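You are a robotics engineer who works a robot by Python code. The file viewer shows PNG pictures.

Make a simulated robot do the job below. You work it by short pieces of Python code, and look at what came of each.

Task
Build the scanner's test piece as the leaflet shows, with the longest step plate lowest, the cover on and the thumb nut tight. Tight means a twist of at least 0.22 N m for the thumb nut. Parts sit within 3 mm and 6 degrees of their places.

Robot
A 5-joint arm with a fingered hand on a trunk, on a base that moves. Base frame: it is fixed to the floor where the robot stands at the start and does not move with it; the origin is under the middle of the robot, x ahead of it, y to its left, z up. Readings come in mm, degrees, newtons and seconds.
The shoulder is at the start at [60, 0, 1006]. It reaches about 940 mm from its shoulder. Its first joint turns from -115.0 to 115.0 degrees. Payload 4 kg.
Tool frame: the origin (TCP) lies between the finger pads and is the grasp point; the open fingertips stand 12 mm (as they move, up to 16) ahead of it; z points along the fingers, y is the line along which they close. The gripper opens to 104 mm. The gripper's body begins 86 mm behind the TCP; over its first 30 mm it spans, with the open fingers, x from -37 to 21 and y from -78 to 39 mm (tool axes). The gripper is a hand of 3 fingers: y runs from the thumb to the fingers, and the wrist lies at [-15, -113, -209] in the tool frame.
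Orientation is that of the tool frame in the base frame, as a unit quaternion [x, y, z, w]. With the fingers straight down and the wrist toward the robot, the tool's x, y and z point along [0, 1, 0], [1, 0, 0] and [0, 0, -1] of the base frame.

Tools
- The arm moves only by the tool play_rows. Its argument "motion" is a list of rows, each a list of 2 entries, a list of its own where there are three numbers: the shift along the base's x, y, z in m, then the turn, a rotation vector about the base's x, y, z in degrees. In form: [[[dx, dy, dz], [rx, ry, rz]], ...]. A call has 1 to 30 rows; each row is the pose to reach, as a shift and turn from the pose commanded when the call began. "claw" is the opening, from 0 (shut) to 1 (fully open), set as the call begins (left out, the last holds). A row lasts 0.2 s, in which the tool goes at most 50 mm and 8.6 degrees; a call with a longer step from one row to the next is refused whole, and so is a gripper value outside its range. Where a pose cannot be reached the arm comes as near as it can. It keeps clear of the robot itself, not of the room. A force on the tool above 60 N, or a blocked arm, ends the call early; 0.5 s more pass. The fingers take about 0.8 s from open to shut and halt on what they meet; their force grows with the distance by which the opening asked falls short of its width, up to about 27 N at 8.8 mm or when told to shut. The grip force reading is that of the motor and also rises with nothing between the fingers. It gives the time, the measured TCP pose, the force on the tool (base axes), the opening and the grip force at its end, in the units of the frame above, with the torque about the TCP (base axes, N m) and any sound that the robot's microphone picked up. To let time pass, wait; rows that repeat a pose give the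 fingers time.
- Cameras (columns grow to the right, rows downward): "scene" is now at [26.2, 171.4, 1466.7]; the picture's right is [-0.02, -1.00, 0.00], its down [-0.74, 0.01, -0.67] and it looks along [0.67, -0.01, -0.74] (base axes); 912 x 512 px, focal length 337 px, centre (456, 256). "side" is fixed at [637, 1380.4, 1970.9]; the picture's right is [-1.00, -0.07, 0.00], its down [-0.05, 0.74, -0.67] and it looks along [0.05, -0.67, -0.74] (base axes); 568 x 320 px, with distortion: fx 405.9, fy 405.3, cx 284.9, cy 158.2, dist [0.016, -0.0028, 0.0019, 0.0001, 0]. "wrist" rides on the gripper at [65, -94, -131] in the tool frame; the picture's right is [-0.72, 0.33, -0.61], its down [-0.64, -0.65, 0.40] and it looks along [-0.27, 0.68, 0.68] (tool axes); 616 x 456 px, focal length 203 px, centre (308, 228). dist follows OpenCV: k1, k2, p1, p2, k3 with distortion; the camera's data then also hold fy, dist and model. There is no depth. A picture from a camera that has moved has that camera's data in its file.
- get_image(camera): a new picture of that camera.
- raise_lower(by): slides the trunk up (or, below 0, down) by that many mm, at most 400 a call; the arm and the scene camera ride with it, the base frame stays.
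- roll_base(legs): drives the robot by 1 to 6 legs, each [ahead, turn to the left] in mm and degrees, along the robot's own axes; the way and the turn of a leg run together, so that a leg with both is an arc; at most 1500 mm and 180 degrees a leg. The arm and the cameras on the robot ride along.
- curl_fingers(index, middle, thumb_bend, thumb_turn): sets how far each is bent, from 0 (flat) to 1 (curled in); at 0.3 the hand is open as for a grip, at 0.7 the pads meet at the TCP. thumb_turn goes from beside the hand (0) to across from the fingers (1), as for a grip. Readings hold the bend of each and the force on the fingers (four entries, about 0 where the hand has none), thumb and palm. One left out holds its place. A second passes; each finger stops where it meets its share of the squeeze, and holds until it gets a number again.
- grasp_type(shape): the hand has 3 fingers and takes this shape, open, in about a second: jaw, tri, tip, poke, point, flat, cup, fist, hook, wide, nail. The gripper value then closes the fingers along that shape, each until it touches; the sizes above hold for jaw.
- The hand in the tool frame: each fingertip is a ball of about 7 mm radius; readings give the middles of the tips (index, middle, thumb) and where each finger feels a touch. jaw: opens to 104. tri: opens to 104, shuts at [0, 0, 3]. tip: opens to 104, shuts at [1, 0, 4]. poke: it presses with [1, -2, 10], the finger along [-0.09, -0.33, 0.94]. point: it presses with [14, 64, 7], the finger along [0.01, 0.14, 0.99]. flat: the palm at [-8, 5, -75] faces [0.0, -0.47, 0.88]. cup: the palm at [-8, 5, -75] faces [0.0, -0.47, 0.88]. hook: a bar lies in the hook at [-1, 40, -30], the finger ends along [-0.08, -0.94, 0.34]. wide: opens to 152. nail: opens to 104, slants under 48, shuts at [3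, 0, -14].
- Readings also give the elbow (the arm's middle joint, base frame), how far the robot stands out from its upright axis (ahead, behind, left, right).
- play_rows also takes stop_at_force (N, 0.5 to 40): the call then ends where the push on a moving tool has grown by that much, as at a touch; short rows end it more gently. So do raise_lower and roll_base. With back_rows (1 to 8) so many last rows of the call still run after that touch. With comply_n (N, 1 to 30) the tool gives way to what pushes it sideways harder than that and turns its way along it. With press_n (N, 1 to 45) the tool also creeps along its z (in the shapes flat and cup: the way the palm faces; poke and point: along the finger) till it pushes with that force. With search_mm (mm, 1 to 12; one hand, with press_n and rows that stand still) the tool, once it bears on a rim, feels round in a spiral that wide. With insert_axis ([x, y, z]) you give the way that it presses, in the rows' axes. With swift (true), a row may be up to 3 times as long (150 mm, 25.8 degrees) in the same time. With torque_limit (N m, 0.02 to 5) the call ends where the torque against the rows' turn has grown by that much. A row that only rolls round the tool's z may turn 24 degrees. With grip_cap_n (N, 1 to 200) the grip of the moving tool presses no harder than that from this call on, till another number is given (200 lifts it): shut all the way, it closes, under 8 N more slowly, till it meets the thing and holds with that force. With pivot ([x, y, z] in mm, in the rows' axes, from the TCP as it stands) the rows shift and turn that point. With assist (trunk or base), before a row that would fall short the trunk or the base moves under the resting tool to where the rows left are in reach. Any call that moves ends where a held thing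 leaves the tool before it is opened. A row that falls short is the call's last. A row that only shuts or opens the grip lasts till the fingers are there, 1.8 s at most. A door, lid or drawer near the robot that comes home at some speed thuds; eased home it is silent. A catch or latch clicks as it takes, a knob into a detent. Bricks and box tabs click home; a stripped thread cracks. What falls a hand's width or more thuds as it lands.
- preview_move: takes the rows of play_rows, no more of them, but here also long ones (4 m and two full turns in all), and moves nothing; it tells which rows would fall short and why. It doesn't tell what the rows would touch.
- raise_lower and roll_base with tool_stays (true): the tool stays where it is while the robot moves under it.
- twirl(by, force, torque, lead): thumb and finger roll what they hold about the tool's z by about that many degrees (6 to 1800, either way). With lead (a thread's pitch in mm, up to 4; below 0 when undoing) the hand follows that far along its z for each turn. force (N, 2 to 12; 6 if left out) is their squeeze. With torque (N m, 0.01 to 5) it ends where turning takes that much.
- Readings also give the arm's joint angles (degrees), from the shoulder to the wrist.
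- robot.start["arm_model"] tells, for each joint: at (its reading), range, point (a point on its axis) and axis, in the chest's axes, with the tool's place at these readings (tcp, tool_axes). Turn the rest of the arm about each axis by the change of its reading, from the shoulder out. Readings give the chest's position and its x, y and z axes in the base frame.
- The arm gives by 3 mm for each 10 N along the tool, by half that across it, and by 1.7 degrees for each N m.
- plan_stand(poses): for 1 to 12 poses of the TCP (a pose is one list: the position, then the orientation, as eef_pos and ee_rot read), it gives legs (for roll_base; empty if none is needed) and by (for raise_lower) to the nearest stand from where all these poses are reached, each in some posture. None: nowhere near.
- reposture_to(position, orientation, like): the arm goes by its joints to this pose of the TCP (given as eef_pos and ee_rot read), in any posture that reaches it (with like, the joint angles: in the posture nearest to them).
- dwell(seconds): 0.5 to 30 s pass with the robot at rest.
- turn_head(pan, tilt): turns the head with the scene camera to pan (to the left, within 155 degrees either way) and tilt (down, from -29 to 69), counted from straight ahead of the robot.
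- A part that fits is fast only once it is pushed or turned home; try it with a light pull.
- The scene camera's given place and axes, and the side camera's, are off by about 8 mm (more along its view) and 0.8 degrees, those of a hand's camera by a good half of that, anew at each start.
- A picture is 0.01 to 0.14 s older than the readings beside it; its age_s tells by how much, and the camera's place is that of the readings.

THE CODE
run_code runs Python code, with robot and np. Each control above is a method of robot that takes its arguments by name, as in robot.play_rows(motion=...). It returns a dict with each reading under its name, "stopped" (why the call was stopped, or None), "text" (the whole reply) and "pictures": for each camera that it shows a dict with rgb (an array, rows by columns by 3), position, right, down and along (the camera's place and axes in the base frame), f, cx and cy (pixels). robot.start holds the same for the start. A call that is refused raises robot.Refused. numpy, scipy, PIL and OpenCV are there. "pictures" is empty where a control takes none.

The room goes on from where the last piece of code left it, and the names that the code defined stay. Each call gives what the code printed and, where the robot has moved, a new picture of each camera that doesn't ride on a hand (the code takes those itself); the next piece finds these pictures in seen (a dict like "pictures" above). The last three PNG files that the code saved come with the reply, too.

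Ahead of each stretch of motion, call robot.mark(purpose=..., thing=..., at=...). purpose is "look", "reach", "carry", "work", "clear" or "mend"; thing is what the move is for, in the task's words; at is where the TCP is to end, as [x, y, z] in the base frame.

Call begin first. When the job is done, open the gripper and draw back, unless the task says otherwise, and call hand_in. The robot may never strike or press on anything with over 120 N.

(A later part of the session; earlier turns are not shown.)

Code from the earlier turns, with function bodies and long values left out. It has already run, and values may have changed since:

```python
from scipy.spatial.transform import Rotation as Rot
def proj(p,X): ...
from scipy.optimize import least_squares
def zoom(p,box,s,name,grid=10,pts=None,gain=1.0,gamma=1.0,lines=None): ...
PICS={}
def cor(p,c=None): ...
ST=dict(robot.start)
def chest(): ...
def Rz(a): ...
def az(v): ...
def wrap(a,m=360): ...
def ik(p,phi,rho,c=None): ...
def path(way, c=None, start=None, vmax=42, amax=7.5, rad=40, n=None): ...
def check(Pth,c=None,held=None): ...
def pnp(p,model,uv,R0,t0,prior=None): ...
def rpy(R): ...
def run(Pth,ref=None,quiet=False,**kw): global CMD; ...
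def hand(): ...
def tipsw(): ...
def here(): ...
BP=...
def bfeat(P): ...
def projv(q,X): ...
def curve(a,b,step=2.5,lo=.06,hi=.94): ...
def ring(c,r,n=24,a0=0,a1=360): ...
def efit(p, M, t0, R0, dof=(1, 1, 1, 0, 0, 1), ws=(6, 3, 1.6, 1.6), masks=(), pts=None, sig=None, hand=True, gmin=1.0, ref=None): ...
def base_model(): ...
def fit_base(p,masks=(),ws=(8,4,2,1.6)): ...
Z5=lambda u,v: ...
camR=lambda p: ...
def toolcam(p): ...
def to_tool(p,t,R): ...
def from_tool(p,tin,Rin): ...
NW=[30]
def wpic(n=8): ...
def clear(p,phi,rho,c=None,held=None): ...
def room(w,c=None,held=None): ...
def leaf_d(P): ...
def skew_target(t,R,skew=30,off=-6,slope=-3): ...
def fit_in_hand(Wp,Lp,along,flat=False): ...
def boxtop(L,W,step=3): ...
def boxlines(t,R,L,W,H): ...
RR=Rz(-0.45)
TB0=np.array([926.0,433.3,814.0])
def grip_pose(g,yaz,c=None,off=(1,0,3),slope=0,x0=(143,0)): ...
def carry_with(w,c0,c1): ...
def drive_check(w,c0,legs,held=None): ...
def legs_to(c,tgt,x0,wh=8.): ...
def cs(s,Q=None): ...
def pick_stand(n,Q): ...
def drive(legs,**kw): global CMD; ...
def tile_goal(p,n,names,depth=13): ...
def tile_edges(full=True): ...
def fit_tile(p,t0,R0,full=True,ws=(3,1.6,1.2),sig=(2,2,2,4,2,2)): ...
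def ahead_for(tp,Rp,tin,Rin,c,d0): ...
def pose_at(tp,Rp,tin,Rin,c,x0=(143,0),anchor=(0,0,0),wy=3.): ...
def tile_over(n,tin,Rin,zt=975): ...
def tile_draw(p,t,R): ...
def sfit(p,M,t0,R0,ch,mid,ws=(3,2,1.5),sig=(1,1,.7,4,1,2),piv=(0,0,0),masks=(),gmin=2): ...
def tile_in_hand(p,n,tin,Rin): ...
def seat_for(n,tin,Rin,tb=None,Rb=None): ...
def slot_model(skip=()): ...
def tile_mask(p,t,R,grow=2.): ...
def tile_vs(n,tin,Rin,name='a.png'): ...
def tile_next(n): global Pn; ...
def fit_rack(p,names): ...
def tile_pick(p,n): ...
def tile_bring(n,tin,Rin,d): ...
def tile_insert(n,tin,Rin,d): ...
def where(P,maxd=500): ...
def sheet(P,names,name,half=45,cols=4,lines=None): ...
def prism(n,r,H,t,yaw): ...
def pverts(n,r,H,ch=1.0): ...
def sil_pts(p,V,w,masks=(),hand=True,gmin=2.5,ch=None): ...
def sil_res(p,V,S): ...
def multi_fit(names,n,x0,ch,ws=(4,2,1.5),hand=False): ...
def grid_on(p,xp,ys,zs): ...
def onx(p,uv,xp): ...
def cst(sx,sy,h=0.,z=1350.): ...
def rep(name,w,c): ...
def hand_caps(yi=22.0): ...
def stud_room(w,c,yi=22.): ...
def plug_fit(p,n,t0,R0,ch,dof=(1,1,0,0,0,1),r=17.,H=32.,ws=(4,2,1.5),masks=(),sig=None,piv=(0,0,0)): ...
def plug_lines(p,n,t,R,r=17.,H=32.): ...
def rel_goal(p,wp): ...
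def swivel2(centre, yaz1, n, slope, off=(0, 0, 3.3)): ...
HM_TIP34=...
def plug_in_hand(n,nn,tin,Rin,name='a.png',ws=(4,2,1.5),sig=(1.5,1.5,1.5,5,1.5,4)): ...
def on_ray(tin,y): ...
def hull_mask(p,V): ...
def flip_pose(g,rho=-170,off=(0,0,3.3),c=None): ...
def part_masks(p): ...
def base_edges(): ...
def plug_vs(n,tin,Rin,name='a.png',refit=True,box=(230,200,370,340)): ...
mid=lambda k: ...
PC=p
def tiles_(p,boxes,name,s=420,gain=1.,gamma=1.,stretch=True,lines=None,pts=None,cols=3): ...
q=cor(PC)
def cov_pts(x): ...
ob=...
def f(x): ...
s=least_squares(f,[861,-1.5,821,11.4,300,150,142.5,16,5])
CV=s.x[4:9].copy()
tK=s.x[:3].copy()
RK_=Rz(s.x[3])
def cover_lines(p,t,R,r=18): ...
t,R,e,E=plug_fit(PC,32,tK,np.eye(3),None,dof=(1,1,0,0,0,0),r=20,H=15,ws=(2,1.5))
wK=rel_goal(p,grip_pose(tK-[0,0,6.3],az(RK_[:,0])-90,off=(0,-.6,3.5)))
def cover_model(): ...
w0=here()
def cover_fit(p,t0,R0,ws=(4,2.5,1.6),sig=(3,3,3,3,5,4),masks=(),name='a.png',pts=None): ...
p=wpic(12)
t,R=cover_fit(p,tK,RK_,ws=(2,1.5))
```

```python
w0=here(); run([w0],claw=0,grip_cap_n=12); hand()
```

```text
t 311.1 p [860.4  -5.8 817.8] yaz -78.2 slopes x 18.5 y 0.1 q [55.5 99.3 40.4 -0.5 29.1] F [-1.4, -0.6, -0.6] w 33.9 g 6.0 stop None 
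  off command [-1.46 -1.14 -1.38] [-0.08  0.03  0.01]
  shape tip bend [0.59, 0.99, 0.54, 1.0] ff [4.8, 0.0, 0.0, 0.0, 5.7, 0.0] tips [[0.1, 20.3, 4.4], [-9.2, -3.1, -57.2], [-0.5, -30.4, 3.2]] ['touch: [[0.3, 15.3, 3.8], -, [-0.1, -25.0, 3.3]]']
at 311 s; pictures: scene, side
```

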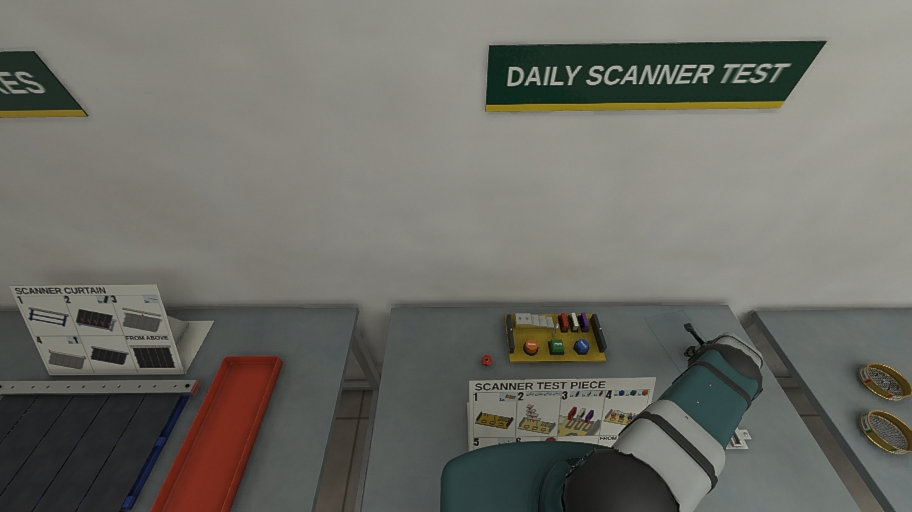

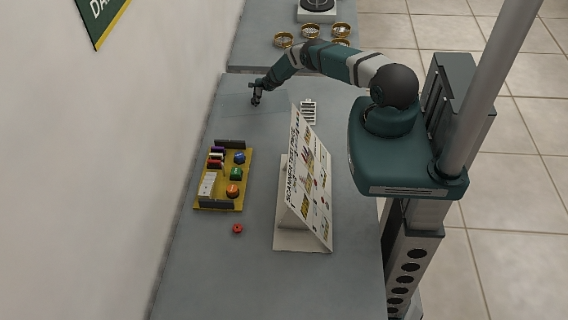

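```python
run([w0]*5,grip_cap_n=12); hand()
```

```text
t 312.2 p [860.5  -5.8 817.9] yaz -78.2 slopes x 18.5 y 0.1 q [55.5 99.4 40.3 -0.5 29.1] F [-0.4, 1.3, -0.6] w 33.9 g 5.0 stop None 
  off command [-1.36 -1.14 -1.28] [-0.08  0.03  0.01]
  shape tip bend [0.59, 1.0, 0.54, 1.0] ff [4.8, 0.1, 0.0, 0.0, 5.7, 0.0] tips [[0.1, 20.3, 4.4], [-9.2, -3.1, -57.2], [-0.5, -30.4, 3.2]] ['touch: [[-0.9, 15.2, 3.6], -, [-0.3, -25.2, 3.8]]']
at 312 s; pictures: scene, side
```

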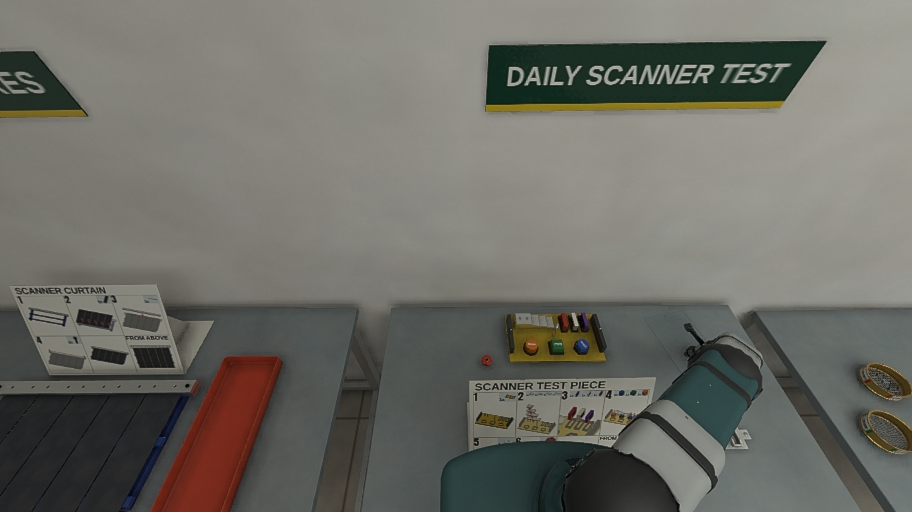

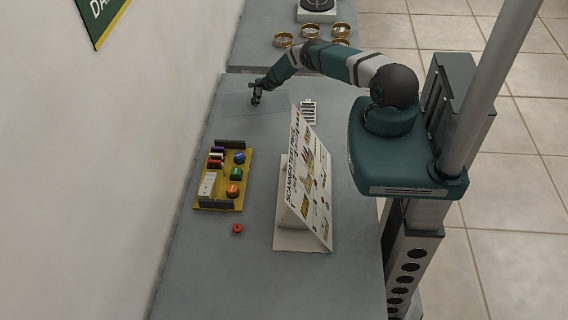

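```python
run([w0],claw=0,grip_cap_n=26); hand()
```

```text
t 312.9 p [860.7  -5.9 817.7] yaz -78.2 slopes x 18.5 y 0.1 q [55.5 99.4 40.3 -0.5 29. ] F [1.4, 1.3, -0.7] w 32.1 g 11.0 stop None 
  off command [-1.16 -1.24 -1.48] [-0.08  0.03  0.01]
  shape tip bend [0.59, 1.0, 0.55, 1.0] ff [10.8, 0.1, 0.1, 0.0, 11.3, 0.0] tips [[0.1, 20.3, 4.4], [-7.8, -3.1, -57.9], [0.5, -28.8, 3.9]] ['touch: [[-0.9, 15.1, 3.7], -, [0.0, -24.3, 3.3]]']
at 313 s; pictures: scene, side
```

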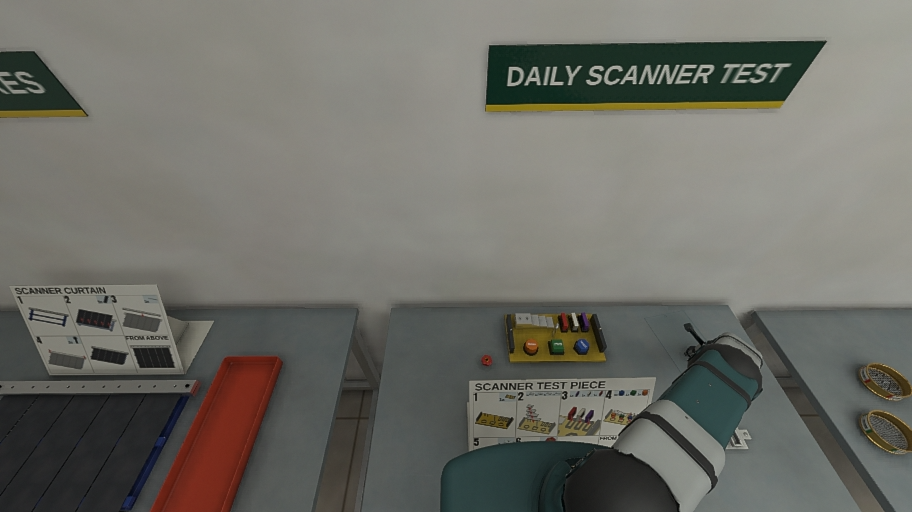

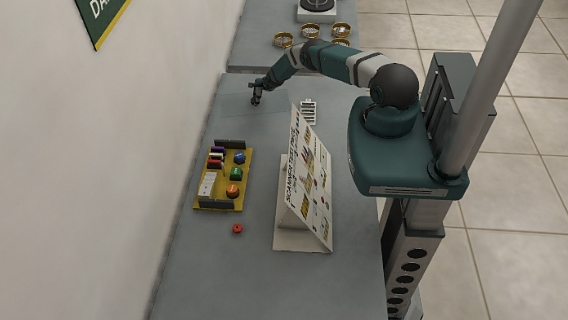

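```python
p=wpic(12); t,R=cover_fit(p,t,R,ws=(2,1.5),name=None); tCi,RCi=to_tool(p,t,R); w0=here(); rel=wrap(az(toolcam(p)[1][:,1])-az(R[:,0])); print('closing line against long axis',rel)
wS=grip_pose(TB0+[0,0,39+20-5],89.55+rel,off=(0,-3.5,3.5)); rep('seat',wS,chest()); y1=az(ik(w0[:3],*wS[3:])[1][:,1]); print(y1)
Sw=swivel2(t+w0[:3]-toolcam(p)[0],y1+4.5,14,0,off=(0,-4,4))+[0,0,4,0,0]; check(Sw); print(Sw[[0,6,-1]])
robot.mark(purpose='work',thing='cover',at=[float(v) for v in Sw[-1][:3]])
r=run(np.vstack([[w0+[0,0,3,0,0]],Sw,Sw[-1:]])); hand()
p=wpic(12); R1=Rz(az(toolcam(p)[1][:,1])-rel); t,R=cover_fit(p,from_tool(p,tCi,RCi)[0],R1,ws=(9,5,3,1.6),sig=(3,3,3,3,5,6))
```

```text
cover [859.22  -1.62 819.53] [11.36  0.11  0.03] (0.12, 140) in tool [ 1.2  -3.13 -2.17]
closing line against long axis -89.43855870191896
   seat [929.5 434.  871.4 141.3 -19.8] al -15.6 lean -12.2 (68, 'fing_wall', True) [ 16.  70. 104. -33. -20.]
-37.33239734578889
rows 14 all reachable True least room (56, 'palm_tab') at [862.04  -4.63 823.21 139.77  27.03] end q [ 52.57  99.34  36.4    4.55 -24.82]
[[862.04  -4.63 823.21 139.77  27.03]
 [864.04  -3.66 823.39 142.98   1.91]
 [865.31  -1.6  823.24 140.3  -24.82]]
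t 316.2 p [865.2  -0.7 821.9] yaz -33.2 slopes x -15.4 y 0.3 q [ 52.6  99.7  36.2   4.2 -24.4] F [0.1, -0.4, -3.0] w 27.6 g 26.6 stop None 
  off command [-0.11  0.9  -1.34] [-0.06 -0.3  -0.37]
  shape tip bend [0.6, 1.0, 0.55, 1.0] ff [23.3, 0.0, 0.0, 0.0, 23.2, 0.0] tips [[-0.1, 18.9, 3.2], [-8.8, -3.0, -58.7], [0.1, -27.3, 3.5]] ['touch: [[-0.6, 16.2, 3.6], -, [0.9, -22.1, 2.9]]']
cover [859.77  -2.32 823.82] [46.85 -1.09 -0.38] (0.24, 148) in tool [-3.37 -2.8  -1.23]
at 316 s; pictures: scene, side, a.png
```

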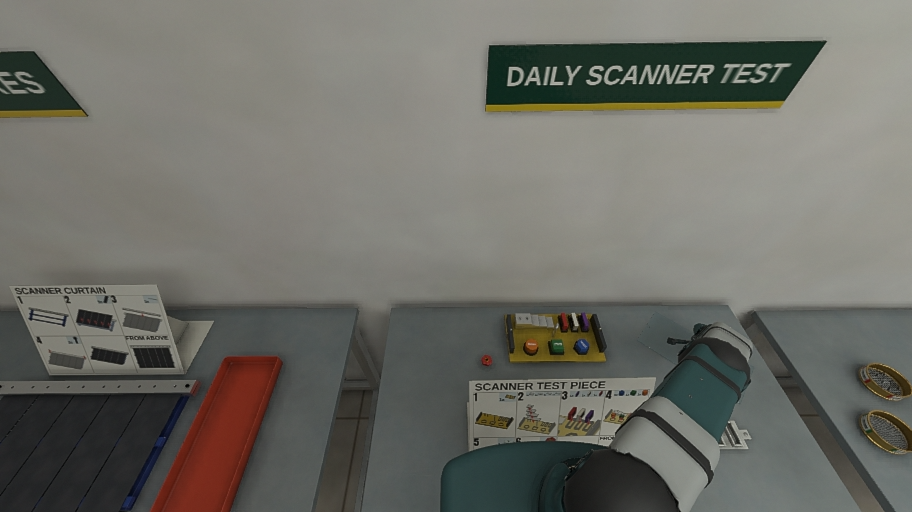

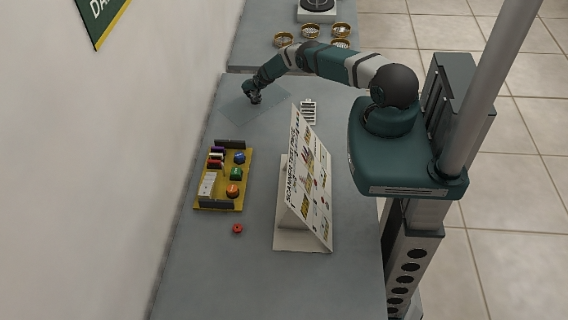

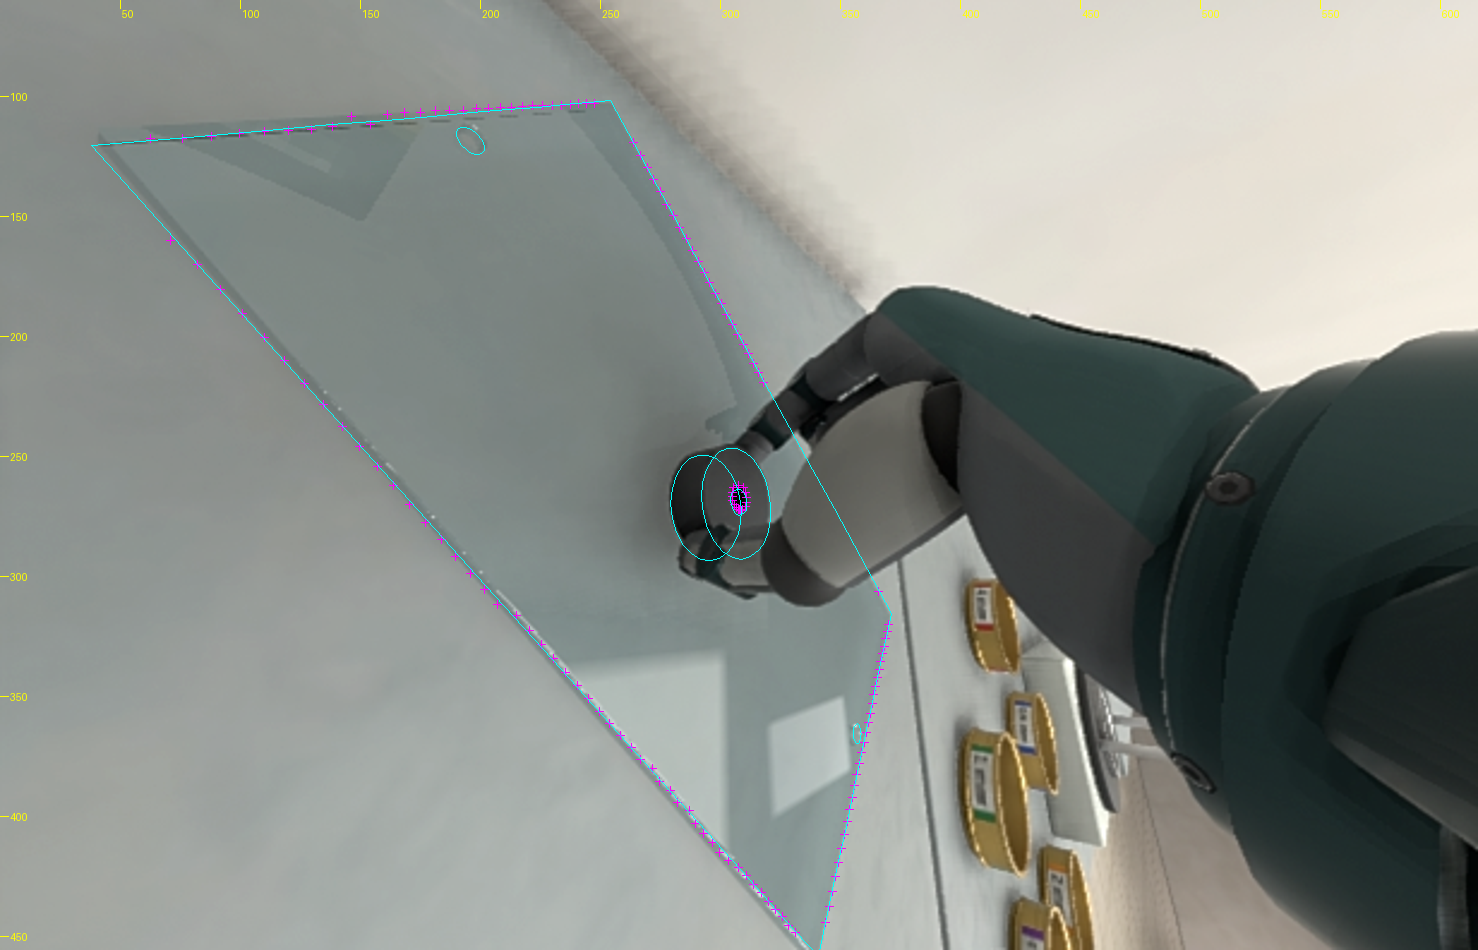

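```python
tiles_(p,[(45,118,14),(195,116,14),(253,104,12),(305,268,25),(358,365,12),(368,312,14)],'a.png',s=480,lines=cover_lines(p,t,R,20))
```

```text
at 316 s; pictures: a.png
```

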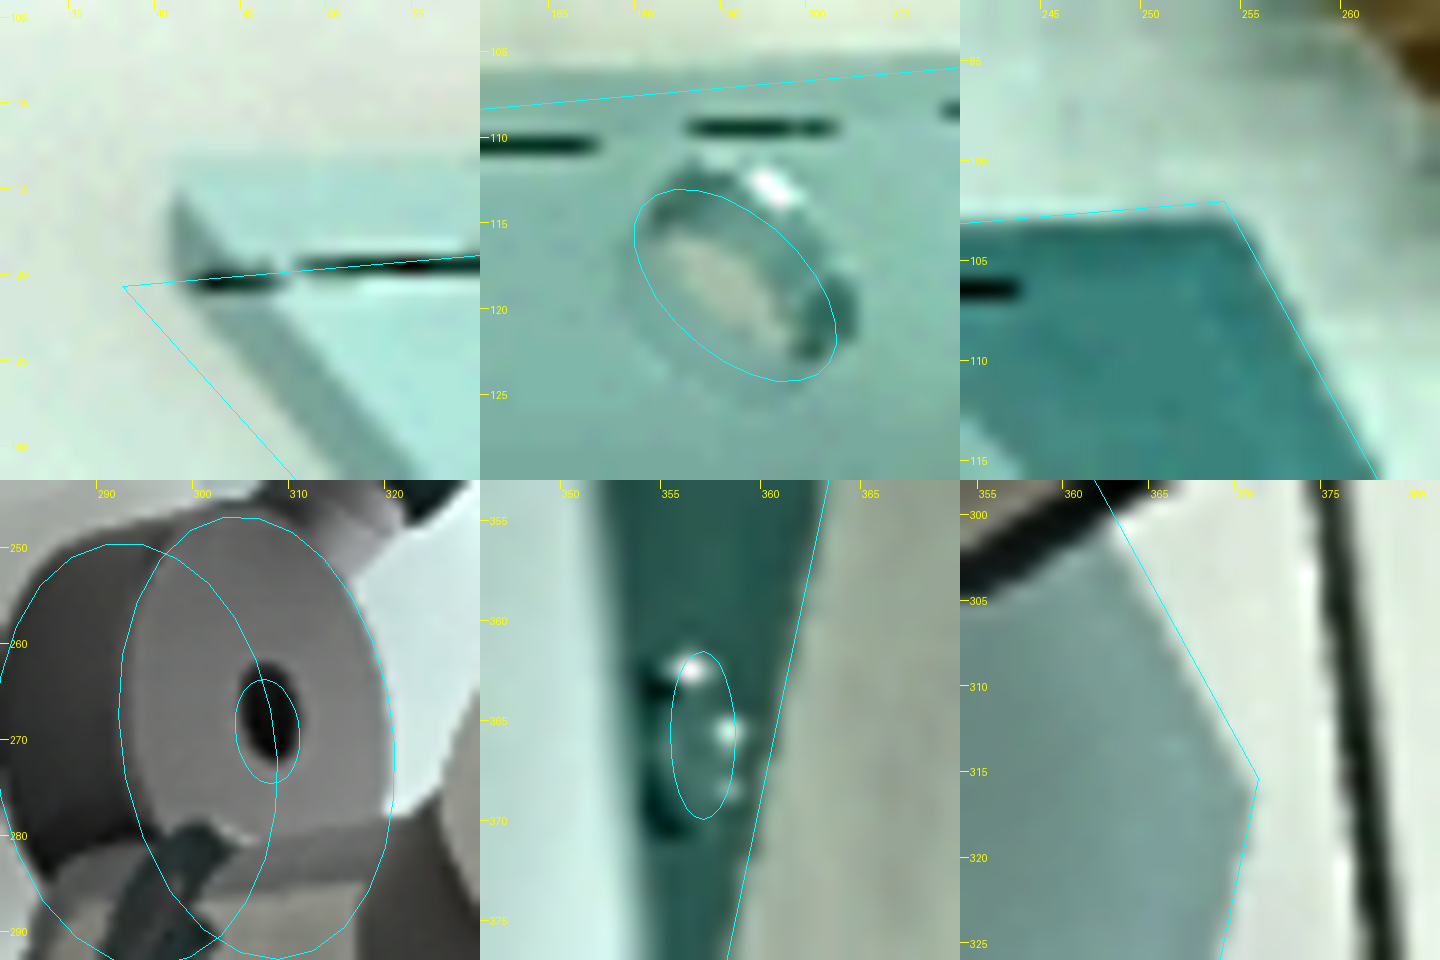

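```python
CP=cov_pts(CV); CP['FR']=(-CV[0]/2,-CV[1]/2,-CV[3])
def cover_model():
    L,W,hx,kh,th=CV; a,b=L/2,W/2
    return np.vstack([curve((a,b,-kh),(a,-b,-kh),5),curve((a,-b,-kh),(-a,-b,-kh),6),curve((-a,-b,-kh),(-a,b,-kh),5),curve((-a,b,-kh-th),(a,b,-kh-th),6),ring((0,0,0),4.4,16)])
ob={'BL':(41.2,113.3),'BR':(254.5,102.7),'FR':(370.7,316.3),'hB':(197,117),'hF':(357,365.5),'k':(308,267.2)}
t,R,res=pnp(p,[CP[k] for k in ob],[np.array(v) for v in ob.values()],R,t); print(t,rpy(R),res.round(1),to_tool(p,t,R)[0])
t,R=cover_fit(p,t,R,ws=(1.5,1.2),pts=([CP[k] for k in ob],list(ob.values())),name=None)
tiles_(p,[(45,118,14),(195,116,14),(253,104,12),(305,268,25),(358,365,12),(368,312,14)],'a.png',s=400,lines=cover_lines(p,t,R,20))
tCi,RCi=to_tool(p,t,R)
COVER_SEAT=lambda tb=None,Rb=None:((TB0 if tb is None else tb)+[0,0,39+20],(RR if Rb is None else Rb)@Rz(90))
ws,e=pose_at(*COVER_SEAT(),tCi,RCi,chest(),(141,-20),wy=30); print(ws,e)
```

```text
[861.36  -1.96 824.04] [46.22 -1.28  0.83] [ 0.1  0.1 -0.3 -0.1 -0.1 -0.5  0.2 -0.3  0.1  0.5 -0.2  0.1] [-2.29 -1.67 -1.75]
cover [861.34  -2.12 824.06] [46.38 -1.23  0.43] (0.25, 148) in tool [-2.44 -1.59 -1.73]
[927.2  435.27 870.51 140.47 -31.41] [-5.55  1.68 -0.  ]
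at 316 s; pictures: a.png
```

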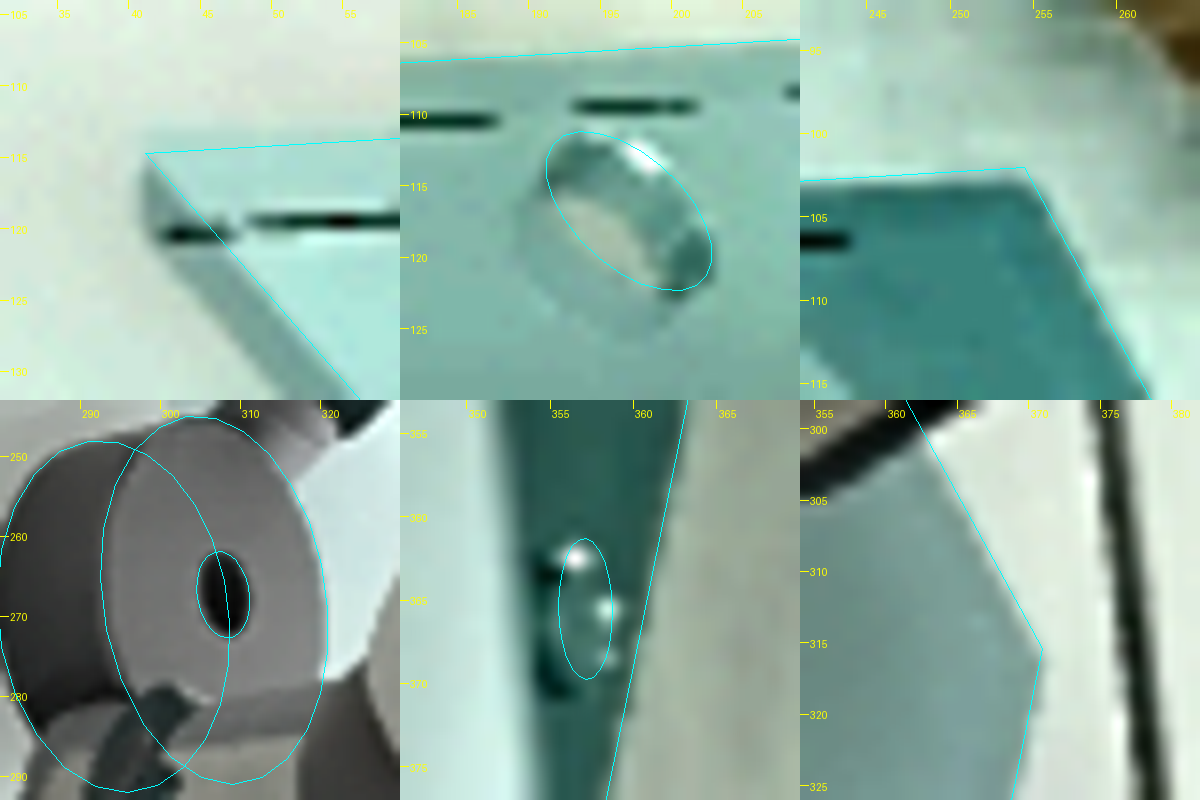

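```python
w0=here(); y0=az(ik(w0[:3],*w0[3:])[1][:,1])
Sw=swivel2(t+w0[:3]-toolcam(p)[0],y0+13,5,0,off=(0,-3,3.5))+[0,0,-.5,0,0]; check(Sw)
r=run(np.vstack([Sw,Sw[-1:]]),grip_cap_n=14); hand()
p=wpic(12); t0=from_tool(p,tCi,RCi)[0]
def cover_track(p,t0,R0,yaws,masks=(),tilts=(0,),name='a.png'):
    best=None
    for y in yaws:
        for a in tilts:
            R1=Rz(y)@R0@Rot.from_euler('y',a,degrees=True).as_matrix()
            t,R,e,E=efit(p,cover_model(),t0,R1,dof=(1,1,1,1,1,1),ws=(4,2.5,1.5),sig=(1,1,1,1.5,4,4),gmin=.4,masks=masks)
            sc=e[0]+.05*np.linalg.norm(t-t0)
            if best is None or sc<best[0]: best=(sc,t,R,e,E)
    _,t,R,e,E=best; print('cover',t,rpy(R),e,'in tool',to_tool(p,t,R)[0])
    U=projv(cor(p),np.array([CP[k] for k in ('BL','hB','BR','k','hF','FR')])@R.T+t); tiles_(p,[(np.clip(u,25,590),np.clip(v,25,430),25 if i==3 else 14) for i,(u,v) in enumerate(U)],name,s=400,lines=cover_lines(p,t,R,20)); return t,R
t,R=cover_track(p,t0,R,(7,9,11,13))
ws,e=pose_at(*COVER_SEAT(),*to_tool(p,t,R),chest(),(141,-20),wy=30); print(ws,e)
```

```text
rows 5 all reachable True least room (53, 'palm_tab') at [865.33  -0.44 822.47 134.99 -41.12] end q [ 51.67  97.24  44.24  -6.49 -41.12]
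t 317.9 p [864.7  -1.3 820.3] yaz -20.0 slopes x -27.5 y -0.0 q [ 51.7  97.8  43.5  -6.3 -41. ] F [0.4, 0.5, -2.5] w 30.1 g 14.0 stop None 
  off command [-0.63 -0.86 -2.17] [ 0.21 -0.03 -0.21]
  shape tip bend [0.6, 1.0, 0.55, 1.0] ff [13.1, 0.0, 0.1, 0.0, 12.9, 0.1] tips [[-0.1, 18.9, 3.2], [-8.8, -3.0, -58.7], [-0.2, -28.1, 3.4]] ['touch: [[-0.1, 14.9, 4.1], -, [0.9, -23.2, 2.6]]']
cover [862.25  -3.04 822.55] [56.7  -0.88  0.49] (0.16, 149) in tool [-2.42 -1.14 -0.35]
[926.69 435.58 871.74 135.   -34.97] [ 3.21 -0.74  0.  ]
at 318 s; pictures: scene, side, a.png
```

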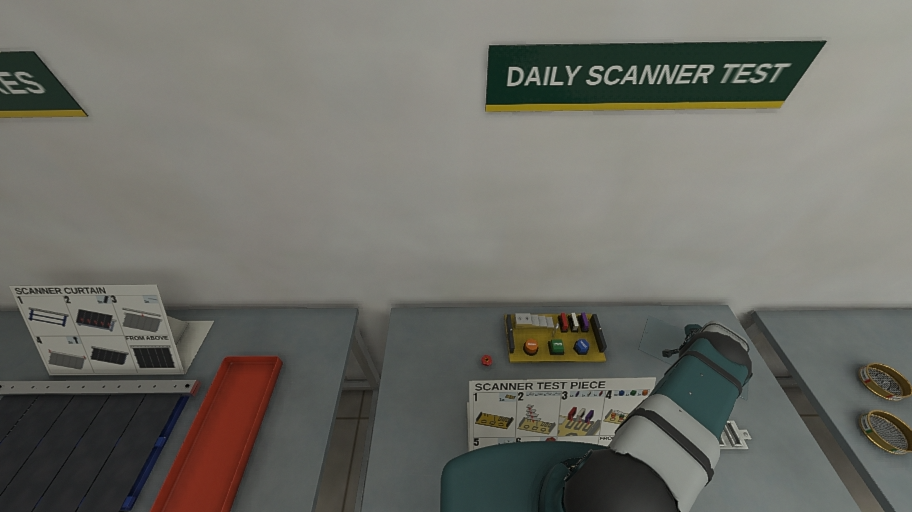

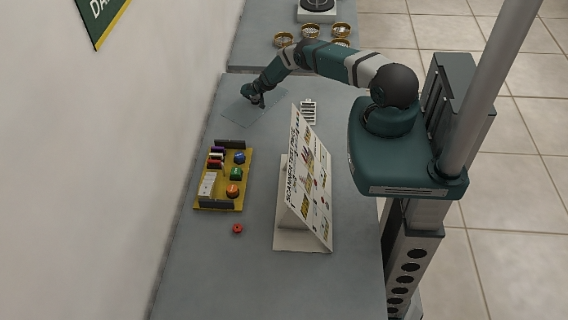

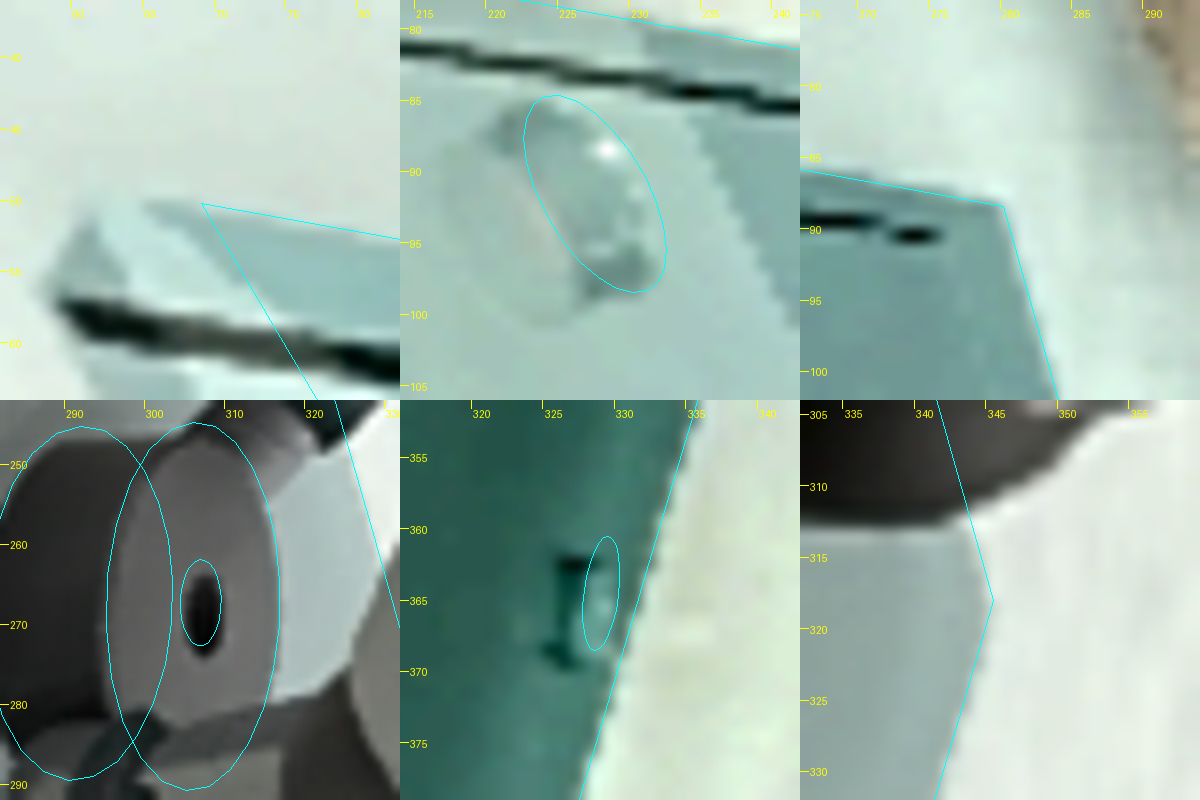

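```python
def cover_pts(p,ob,t,R,name='a.png'):
    t,R,res=pnp(p,[CP[k] for k in ob],[np.array(v) for v in ob.values()],R,t); print('cover',t,rpy(R),res.round(1),'in tool',to_tool(p,t,R)[0]); return t,R
t,R=cover_pts(p,{'BL':(55.3,50),'BR':(280.3,88.5),'FR':(345.5,318),'hB':(226.5,92),'hF':(328.5,365.8),'k':(307.3,268.8)},t,R)
tCi,RCi=to_tool(p,t,R); ws,e=pose_at(*COVER_SEAT(),tCi,RCi,chest(),(141,-20),wy=30); print(ws,e)
w0=here(); mid=lambda k:w0[3:]+(ws[3:]-w0[3:])*k; top=ws+[0,0,35.4+16,0,0]
Pth=np.vstack([[w0+[0,0,2,0,0],w0+[0,0,9,0,0]],path([w0+[3,10,108,0,0],np.r_[900,250,938,mid(.6)],top+[0,0,14,0,0],top],start=w0+[0,0,9,0,0],rad=[50,80,25],vmax=34)]); ok,rm=check(Pth); assert ok and rm>20
cor4=np.array([(a*150,b*75,-20) for a in(-1,1) for b in(-1,1)])
for w in Pth[::2]:
    Rt=ik(w[:3],*w[3:])[1]; C=(cor4@RCi.T+tCi)@Rt.T+w[:3]; print(w[:3].round(),'x',C[:,0].min().round(),C[:,0].max().round(),'ymax',C[:,1].max().round(),'zmin',C[:,2].min().round())
robot.mark(purpose='carry',thing='cover',at=[float(v) for v in ws[:3]])
run(np.vstack([Pth,Pth[-1:]]),grip_cap_n=18); hand()
p=wpic(12); t,R=from_tool(p,tCi,RCi); print(t,rpy(R))
zoom(p,(0,0,616,456),2.4,'b.png',grid=50,gamma=.9,gain=1.2,lines=cover_lines(p,t,R,20))
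U=projv(cor(p),np.array([CP[k] for k in ('BL','hB','BR','k','hF','FR')])@R.T+t); tiles_(p,[(np.clip(u,25,590),np.clip(v,25,430),25) for i,(u,v) in enumerate(U)],'a.png',s=480,lines=cover_lines(p,t,R,20))
```

```text
cover [859.27  -2.18 823.52] [57.36 -0.4   0.36] [ 0.7  0.2 -0.5 -1.6 -0.2  0.6 -0.9 -0.7  0.3  0.2 -0.2  1.5] in tool [-3.06 -4.22 -1.11]
[929.71 436.53 870.95 135.15 -33.88] [ 4.45 -0.97  0.  ]
rows 19 all reachable True least room (55, 'palm_tab') at [865.33  -0.44 824.47 134.99 -41.12] end q [ 14.45  63.51 112.3  -40.65 -33.88]
[865.  -0. 824.] x 717.0 1004.0 ymax 166.0 zmin 805.0
[866.   1. 847.] x 717.0 1005.0 ymax 167.0 zmin 827.0
[868.  12. 907.] x 721.0 1006.0 ymax 178.0 zmin 888.0
[876.  70. 932.] x 733.0 1010.0 ymax 237.0 zmin 914.0
[885. 137. 934.] x 749.0 1012.0 ymax 303.0 zmin 914.0
[894. 203. 936.] x 766.0 1013.0 ymax 369.0 zmin 913.0
[903. 270. 937.] x 787.0 1012.0 ymax 433.0 zmin 912.0
[914. 336. 937.] x 810.0 1010.0 ymax 496.0 zmin 910.0
[924. 403. 937.] x 836.0 1005.0 ymax 556.0 zmin 907.0
[930. 437. 922.] x 850.0 1002.0 ymax 585.0 zmin 892.0
t 322.3 p [928.  436.8 922.1] yaz 12.1 slopes x -23.2 y 2.3 q [ 14.5  63.6 112.4 -40.9 -33.8] F [0.1, 0.9, -2.6] w 30.1 g 18.5 stop None 
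  off command [-1.71  0.27 -0.25] [-0.05  0.   -0.04]
  shape tip bend [0.61, 1.0, 0.55, 1.0] ff [15.7, 0.0, 0.1, 0.1, 15.9, 0.1] tips [[1.5, 18.5, 3.8], [-8.8, -3.0, -58.7], [1.8, -28.3, 2.8]] ['touch: [[1.2, 14.8, 4.4], -, [2.8, -23.4, 3.0]]']
[924.33 433.13 924.25] [89.61  4.5  -1.  ]
at 322 s; pictures: scene, side, b.png, a.png
```

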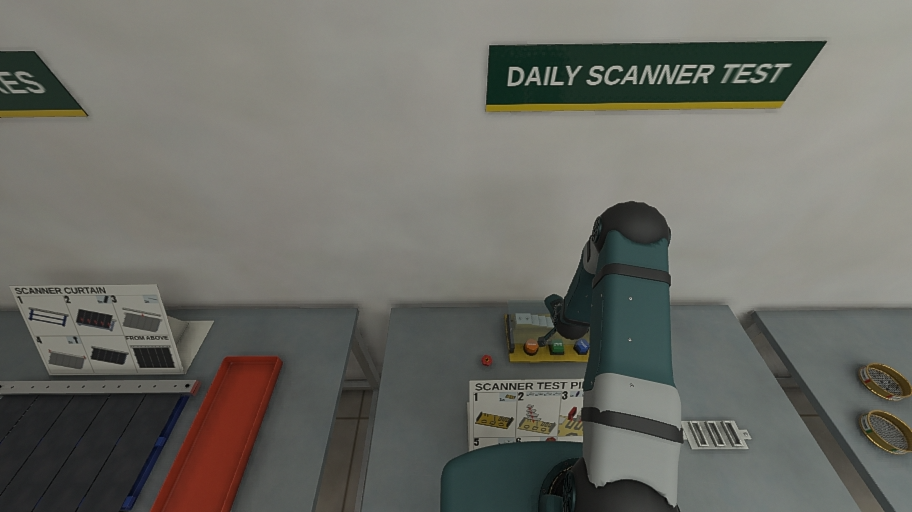

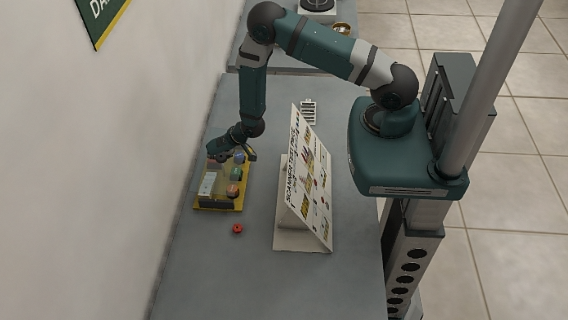

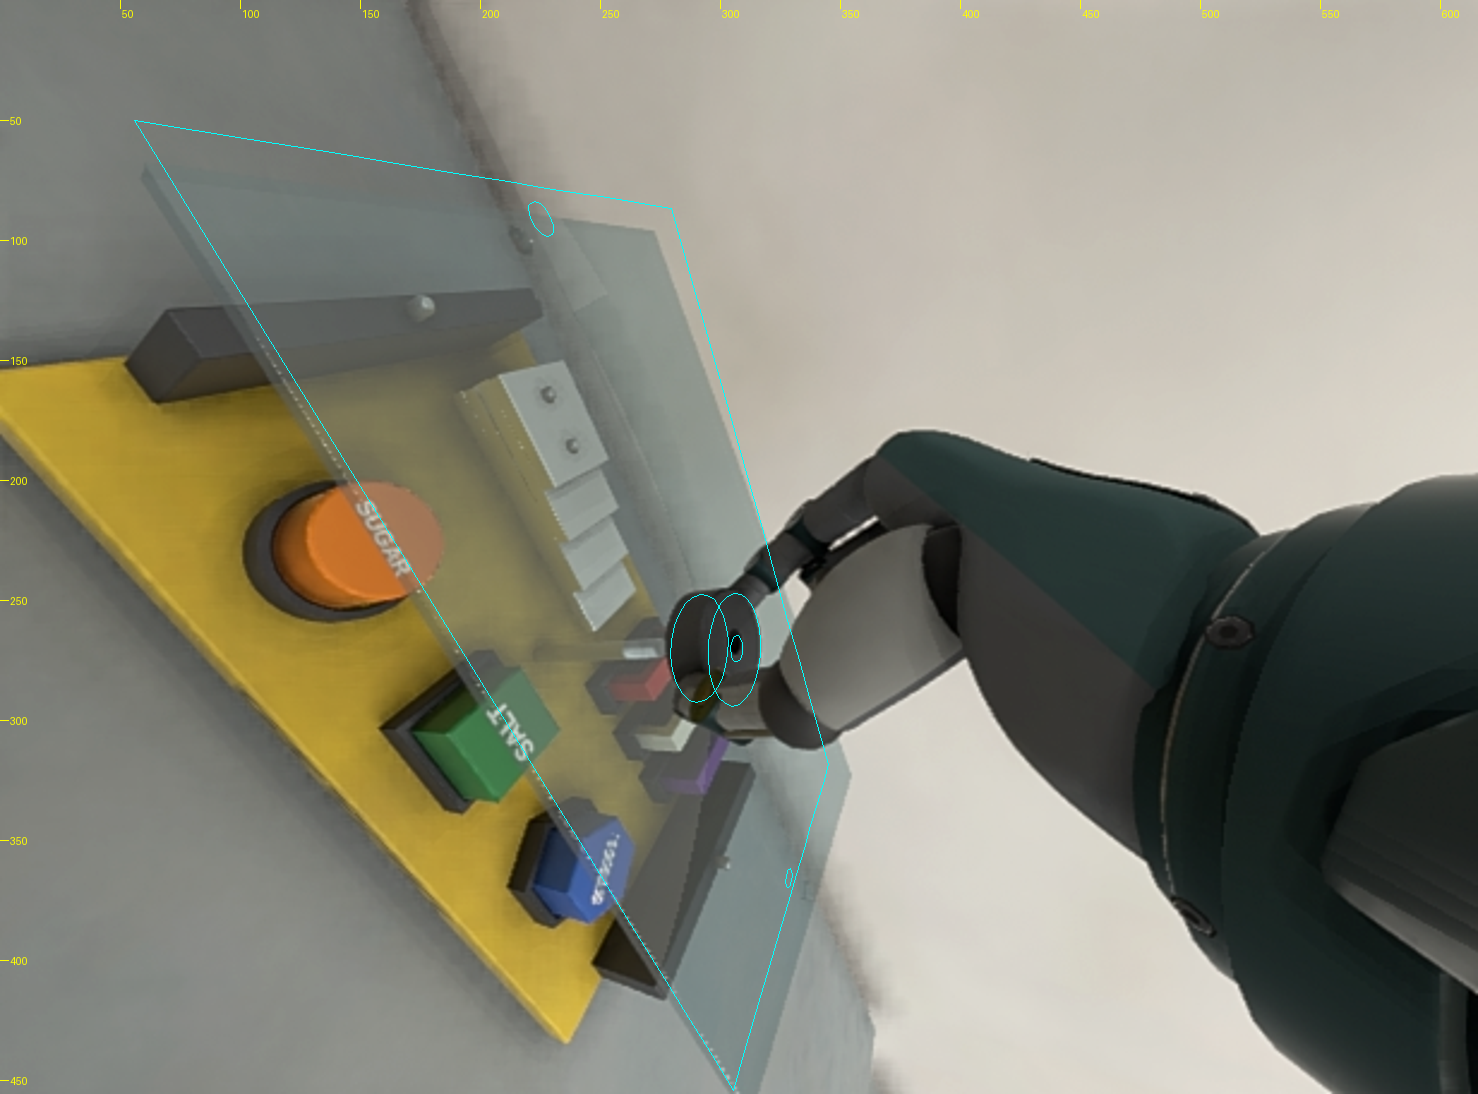

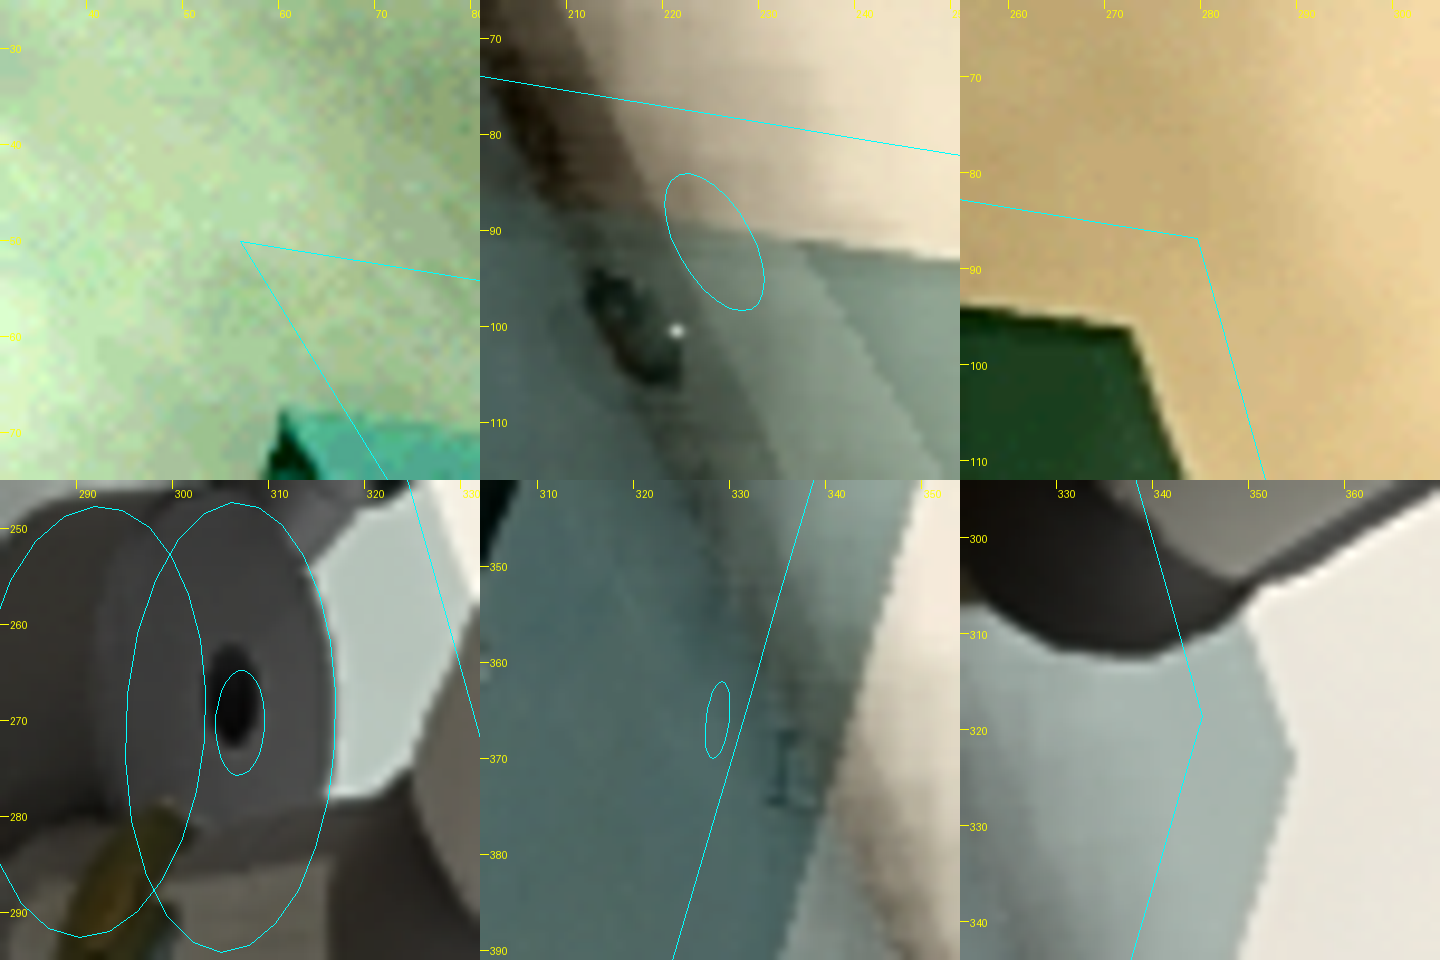

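```python
PCs=[(PC,{'BL':(75.5,254.3),'BR':(212.5,166.8),'FL':(412.8,447.5),'hB':(168.2,203.7),'hF':(406.3,346.2),'k':(295.4,270.4)},tK,RK_),
 (PICS['W%d'%(NW[0]-2)],{'BL':(41.2,113.3),'BR':(254.5,102.7),'FR':(370.7,316.3),'hB':(197,117),'hF':(357,365.5),'k':(308,267.2)},np.array([861,-2,824.]),Rz(46)),
 (PICS['W%d'%(NW[0]-1)],{'BL':(55.3,50),'BR':(280.3,88.5),'FR':(345.5,318),'hB':(226.5,92),'hF':(328.5,365.8),'k':(307.3,268.8)},np.array([861,-2,824.]),Rz(57)),
 (p,{'BL':(60.4,67.6),'BR':(272.8,96.1),'FR':(355,323),'k':(306.6,267.5),'hB':(218,100),'hF':(337.5,371.3)},t,R)]
def allp(cv):
    P=cov_pts(cv); P['FR']=(-cv[0]/2,-cv[1]/2,-cv[3]); return P
def f(x):
    P=allp([300,x[0],x[1],x[2],5]); r=[]
    for j,(pp,ob,t0,R0) in enumerate(PCs):
        v=x[3+6*j:9+6*j]; R_=Rot.from_rotvec(np.radians(v[3:])).as_matrix()@R0
        r+=[proj(cor(pp),t0+v[:3]+R_@np.array(P[k]))-u for k,u in ob.items()]
    return np.concatenate(r)
s=least_squares(f,np.r_[150,142,15,np.zeros(24)],loss='soft_l1',f_scale=.4); print(s.x[:3]); print(s.fun.reshape(4,-1).round(1))
for j,(pp,ob,t0,R0) in enumerate(PCs):
    v=s.x[3+6*j:9+6*j]; R_=Rot.from_rotvec(np.radians(v[3:])).as_matrix()@R0; print(t0+v[:3],rpy(R_),to_tool(pp,t0+v[:3],R_)[0])
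t,R=t0+v[:3],R_
def stud_model():
    F=bfeat(BP); return base_model()
tb,Rb,eb,Eb_=fit_base(p,part_masks(p)+[hull_mask(p,pverts(32,23,20)@R.T+t)]); print(tb,az(Rb[:,0]),eb)
def stud_lines(p,tb,Rb):
    L=[np.vstack([ring((0,0,z),4,16)[:,:3],[[4,0,z]]]) for z in (0,56,74.4)]+[np.vstack([ring((0,y,z),r,12)[:,:3],[[r,y,z]]]) for y in(-142.4,142.4) for z,r in((39,3),(48,1.5))]
    return [projv(cor(p),l@Rb.T+tb) for l in L]
tiles_(p,[(290,270,32),(175,127,14),(302,358,14),(228,272,14),(268,270,14),(218,100,14)],'a.png',s=480,lines=cover_lines(p,t,R,20)+stud_lines(p,tb,Rb))
```

```text
[150.   142.06  15.52]
[[-0.2  0.   0.   0.2 -0.4  0.2  0.2  0.1  0.2 -0.5  0.3 -0.1]
 [-0.1  0.  -0.   0.1  0.  -0.6  0.4  0.1 -0.1  0.4 -0.  -0.4]
 [ 0.2  0.1 -0.1 -1.5 -0.1  0.5 -0.7 -0.3  0.  -0.   0.1  1.2]
 [ 0.1 -0.2  0.2 -0.1 -0.  -0.2 -0.3  0.2 -0.2  0.4  0.2 -0. ]]
[861.21  -3.94 820.46] [11.51 -0.35  0.03] [-2.63  2.24 19.71]
[861.71  -1.83 824.28] [46.06 -1.42  0.71] [-2.07 -1.44 -2.05]
[859.53  -2.13 823.8 ] [57.25 -0.43  0.18] [-3.07 -4.   -1.42]
[925.27 435.23 923.94] [87.49 -0.93 -2.25] [-1.21 -2.87 -1.5 ]
[926.   433.47 814.46] -0.449870705835559 (0.17, 206)
at 322 s; pictures: a.png
```

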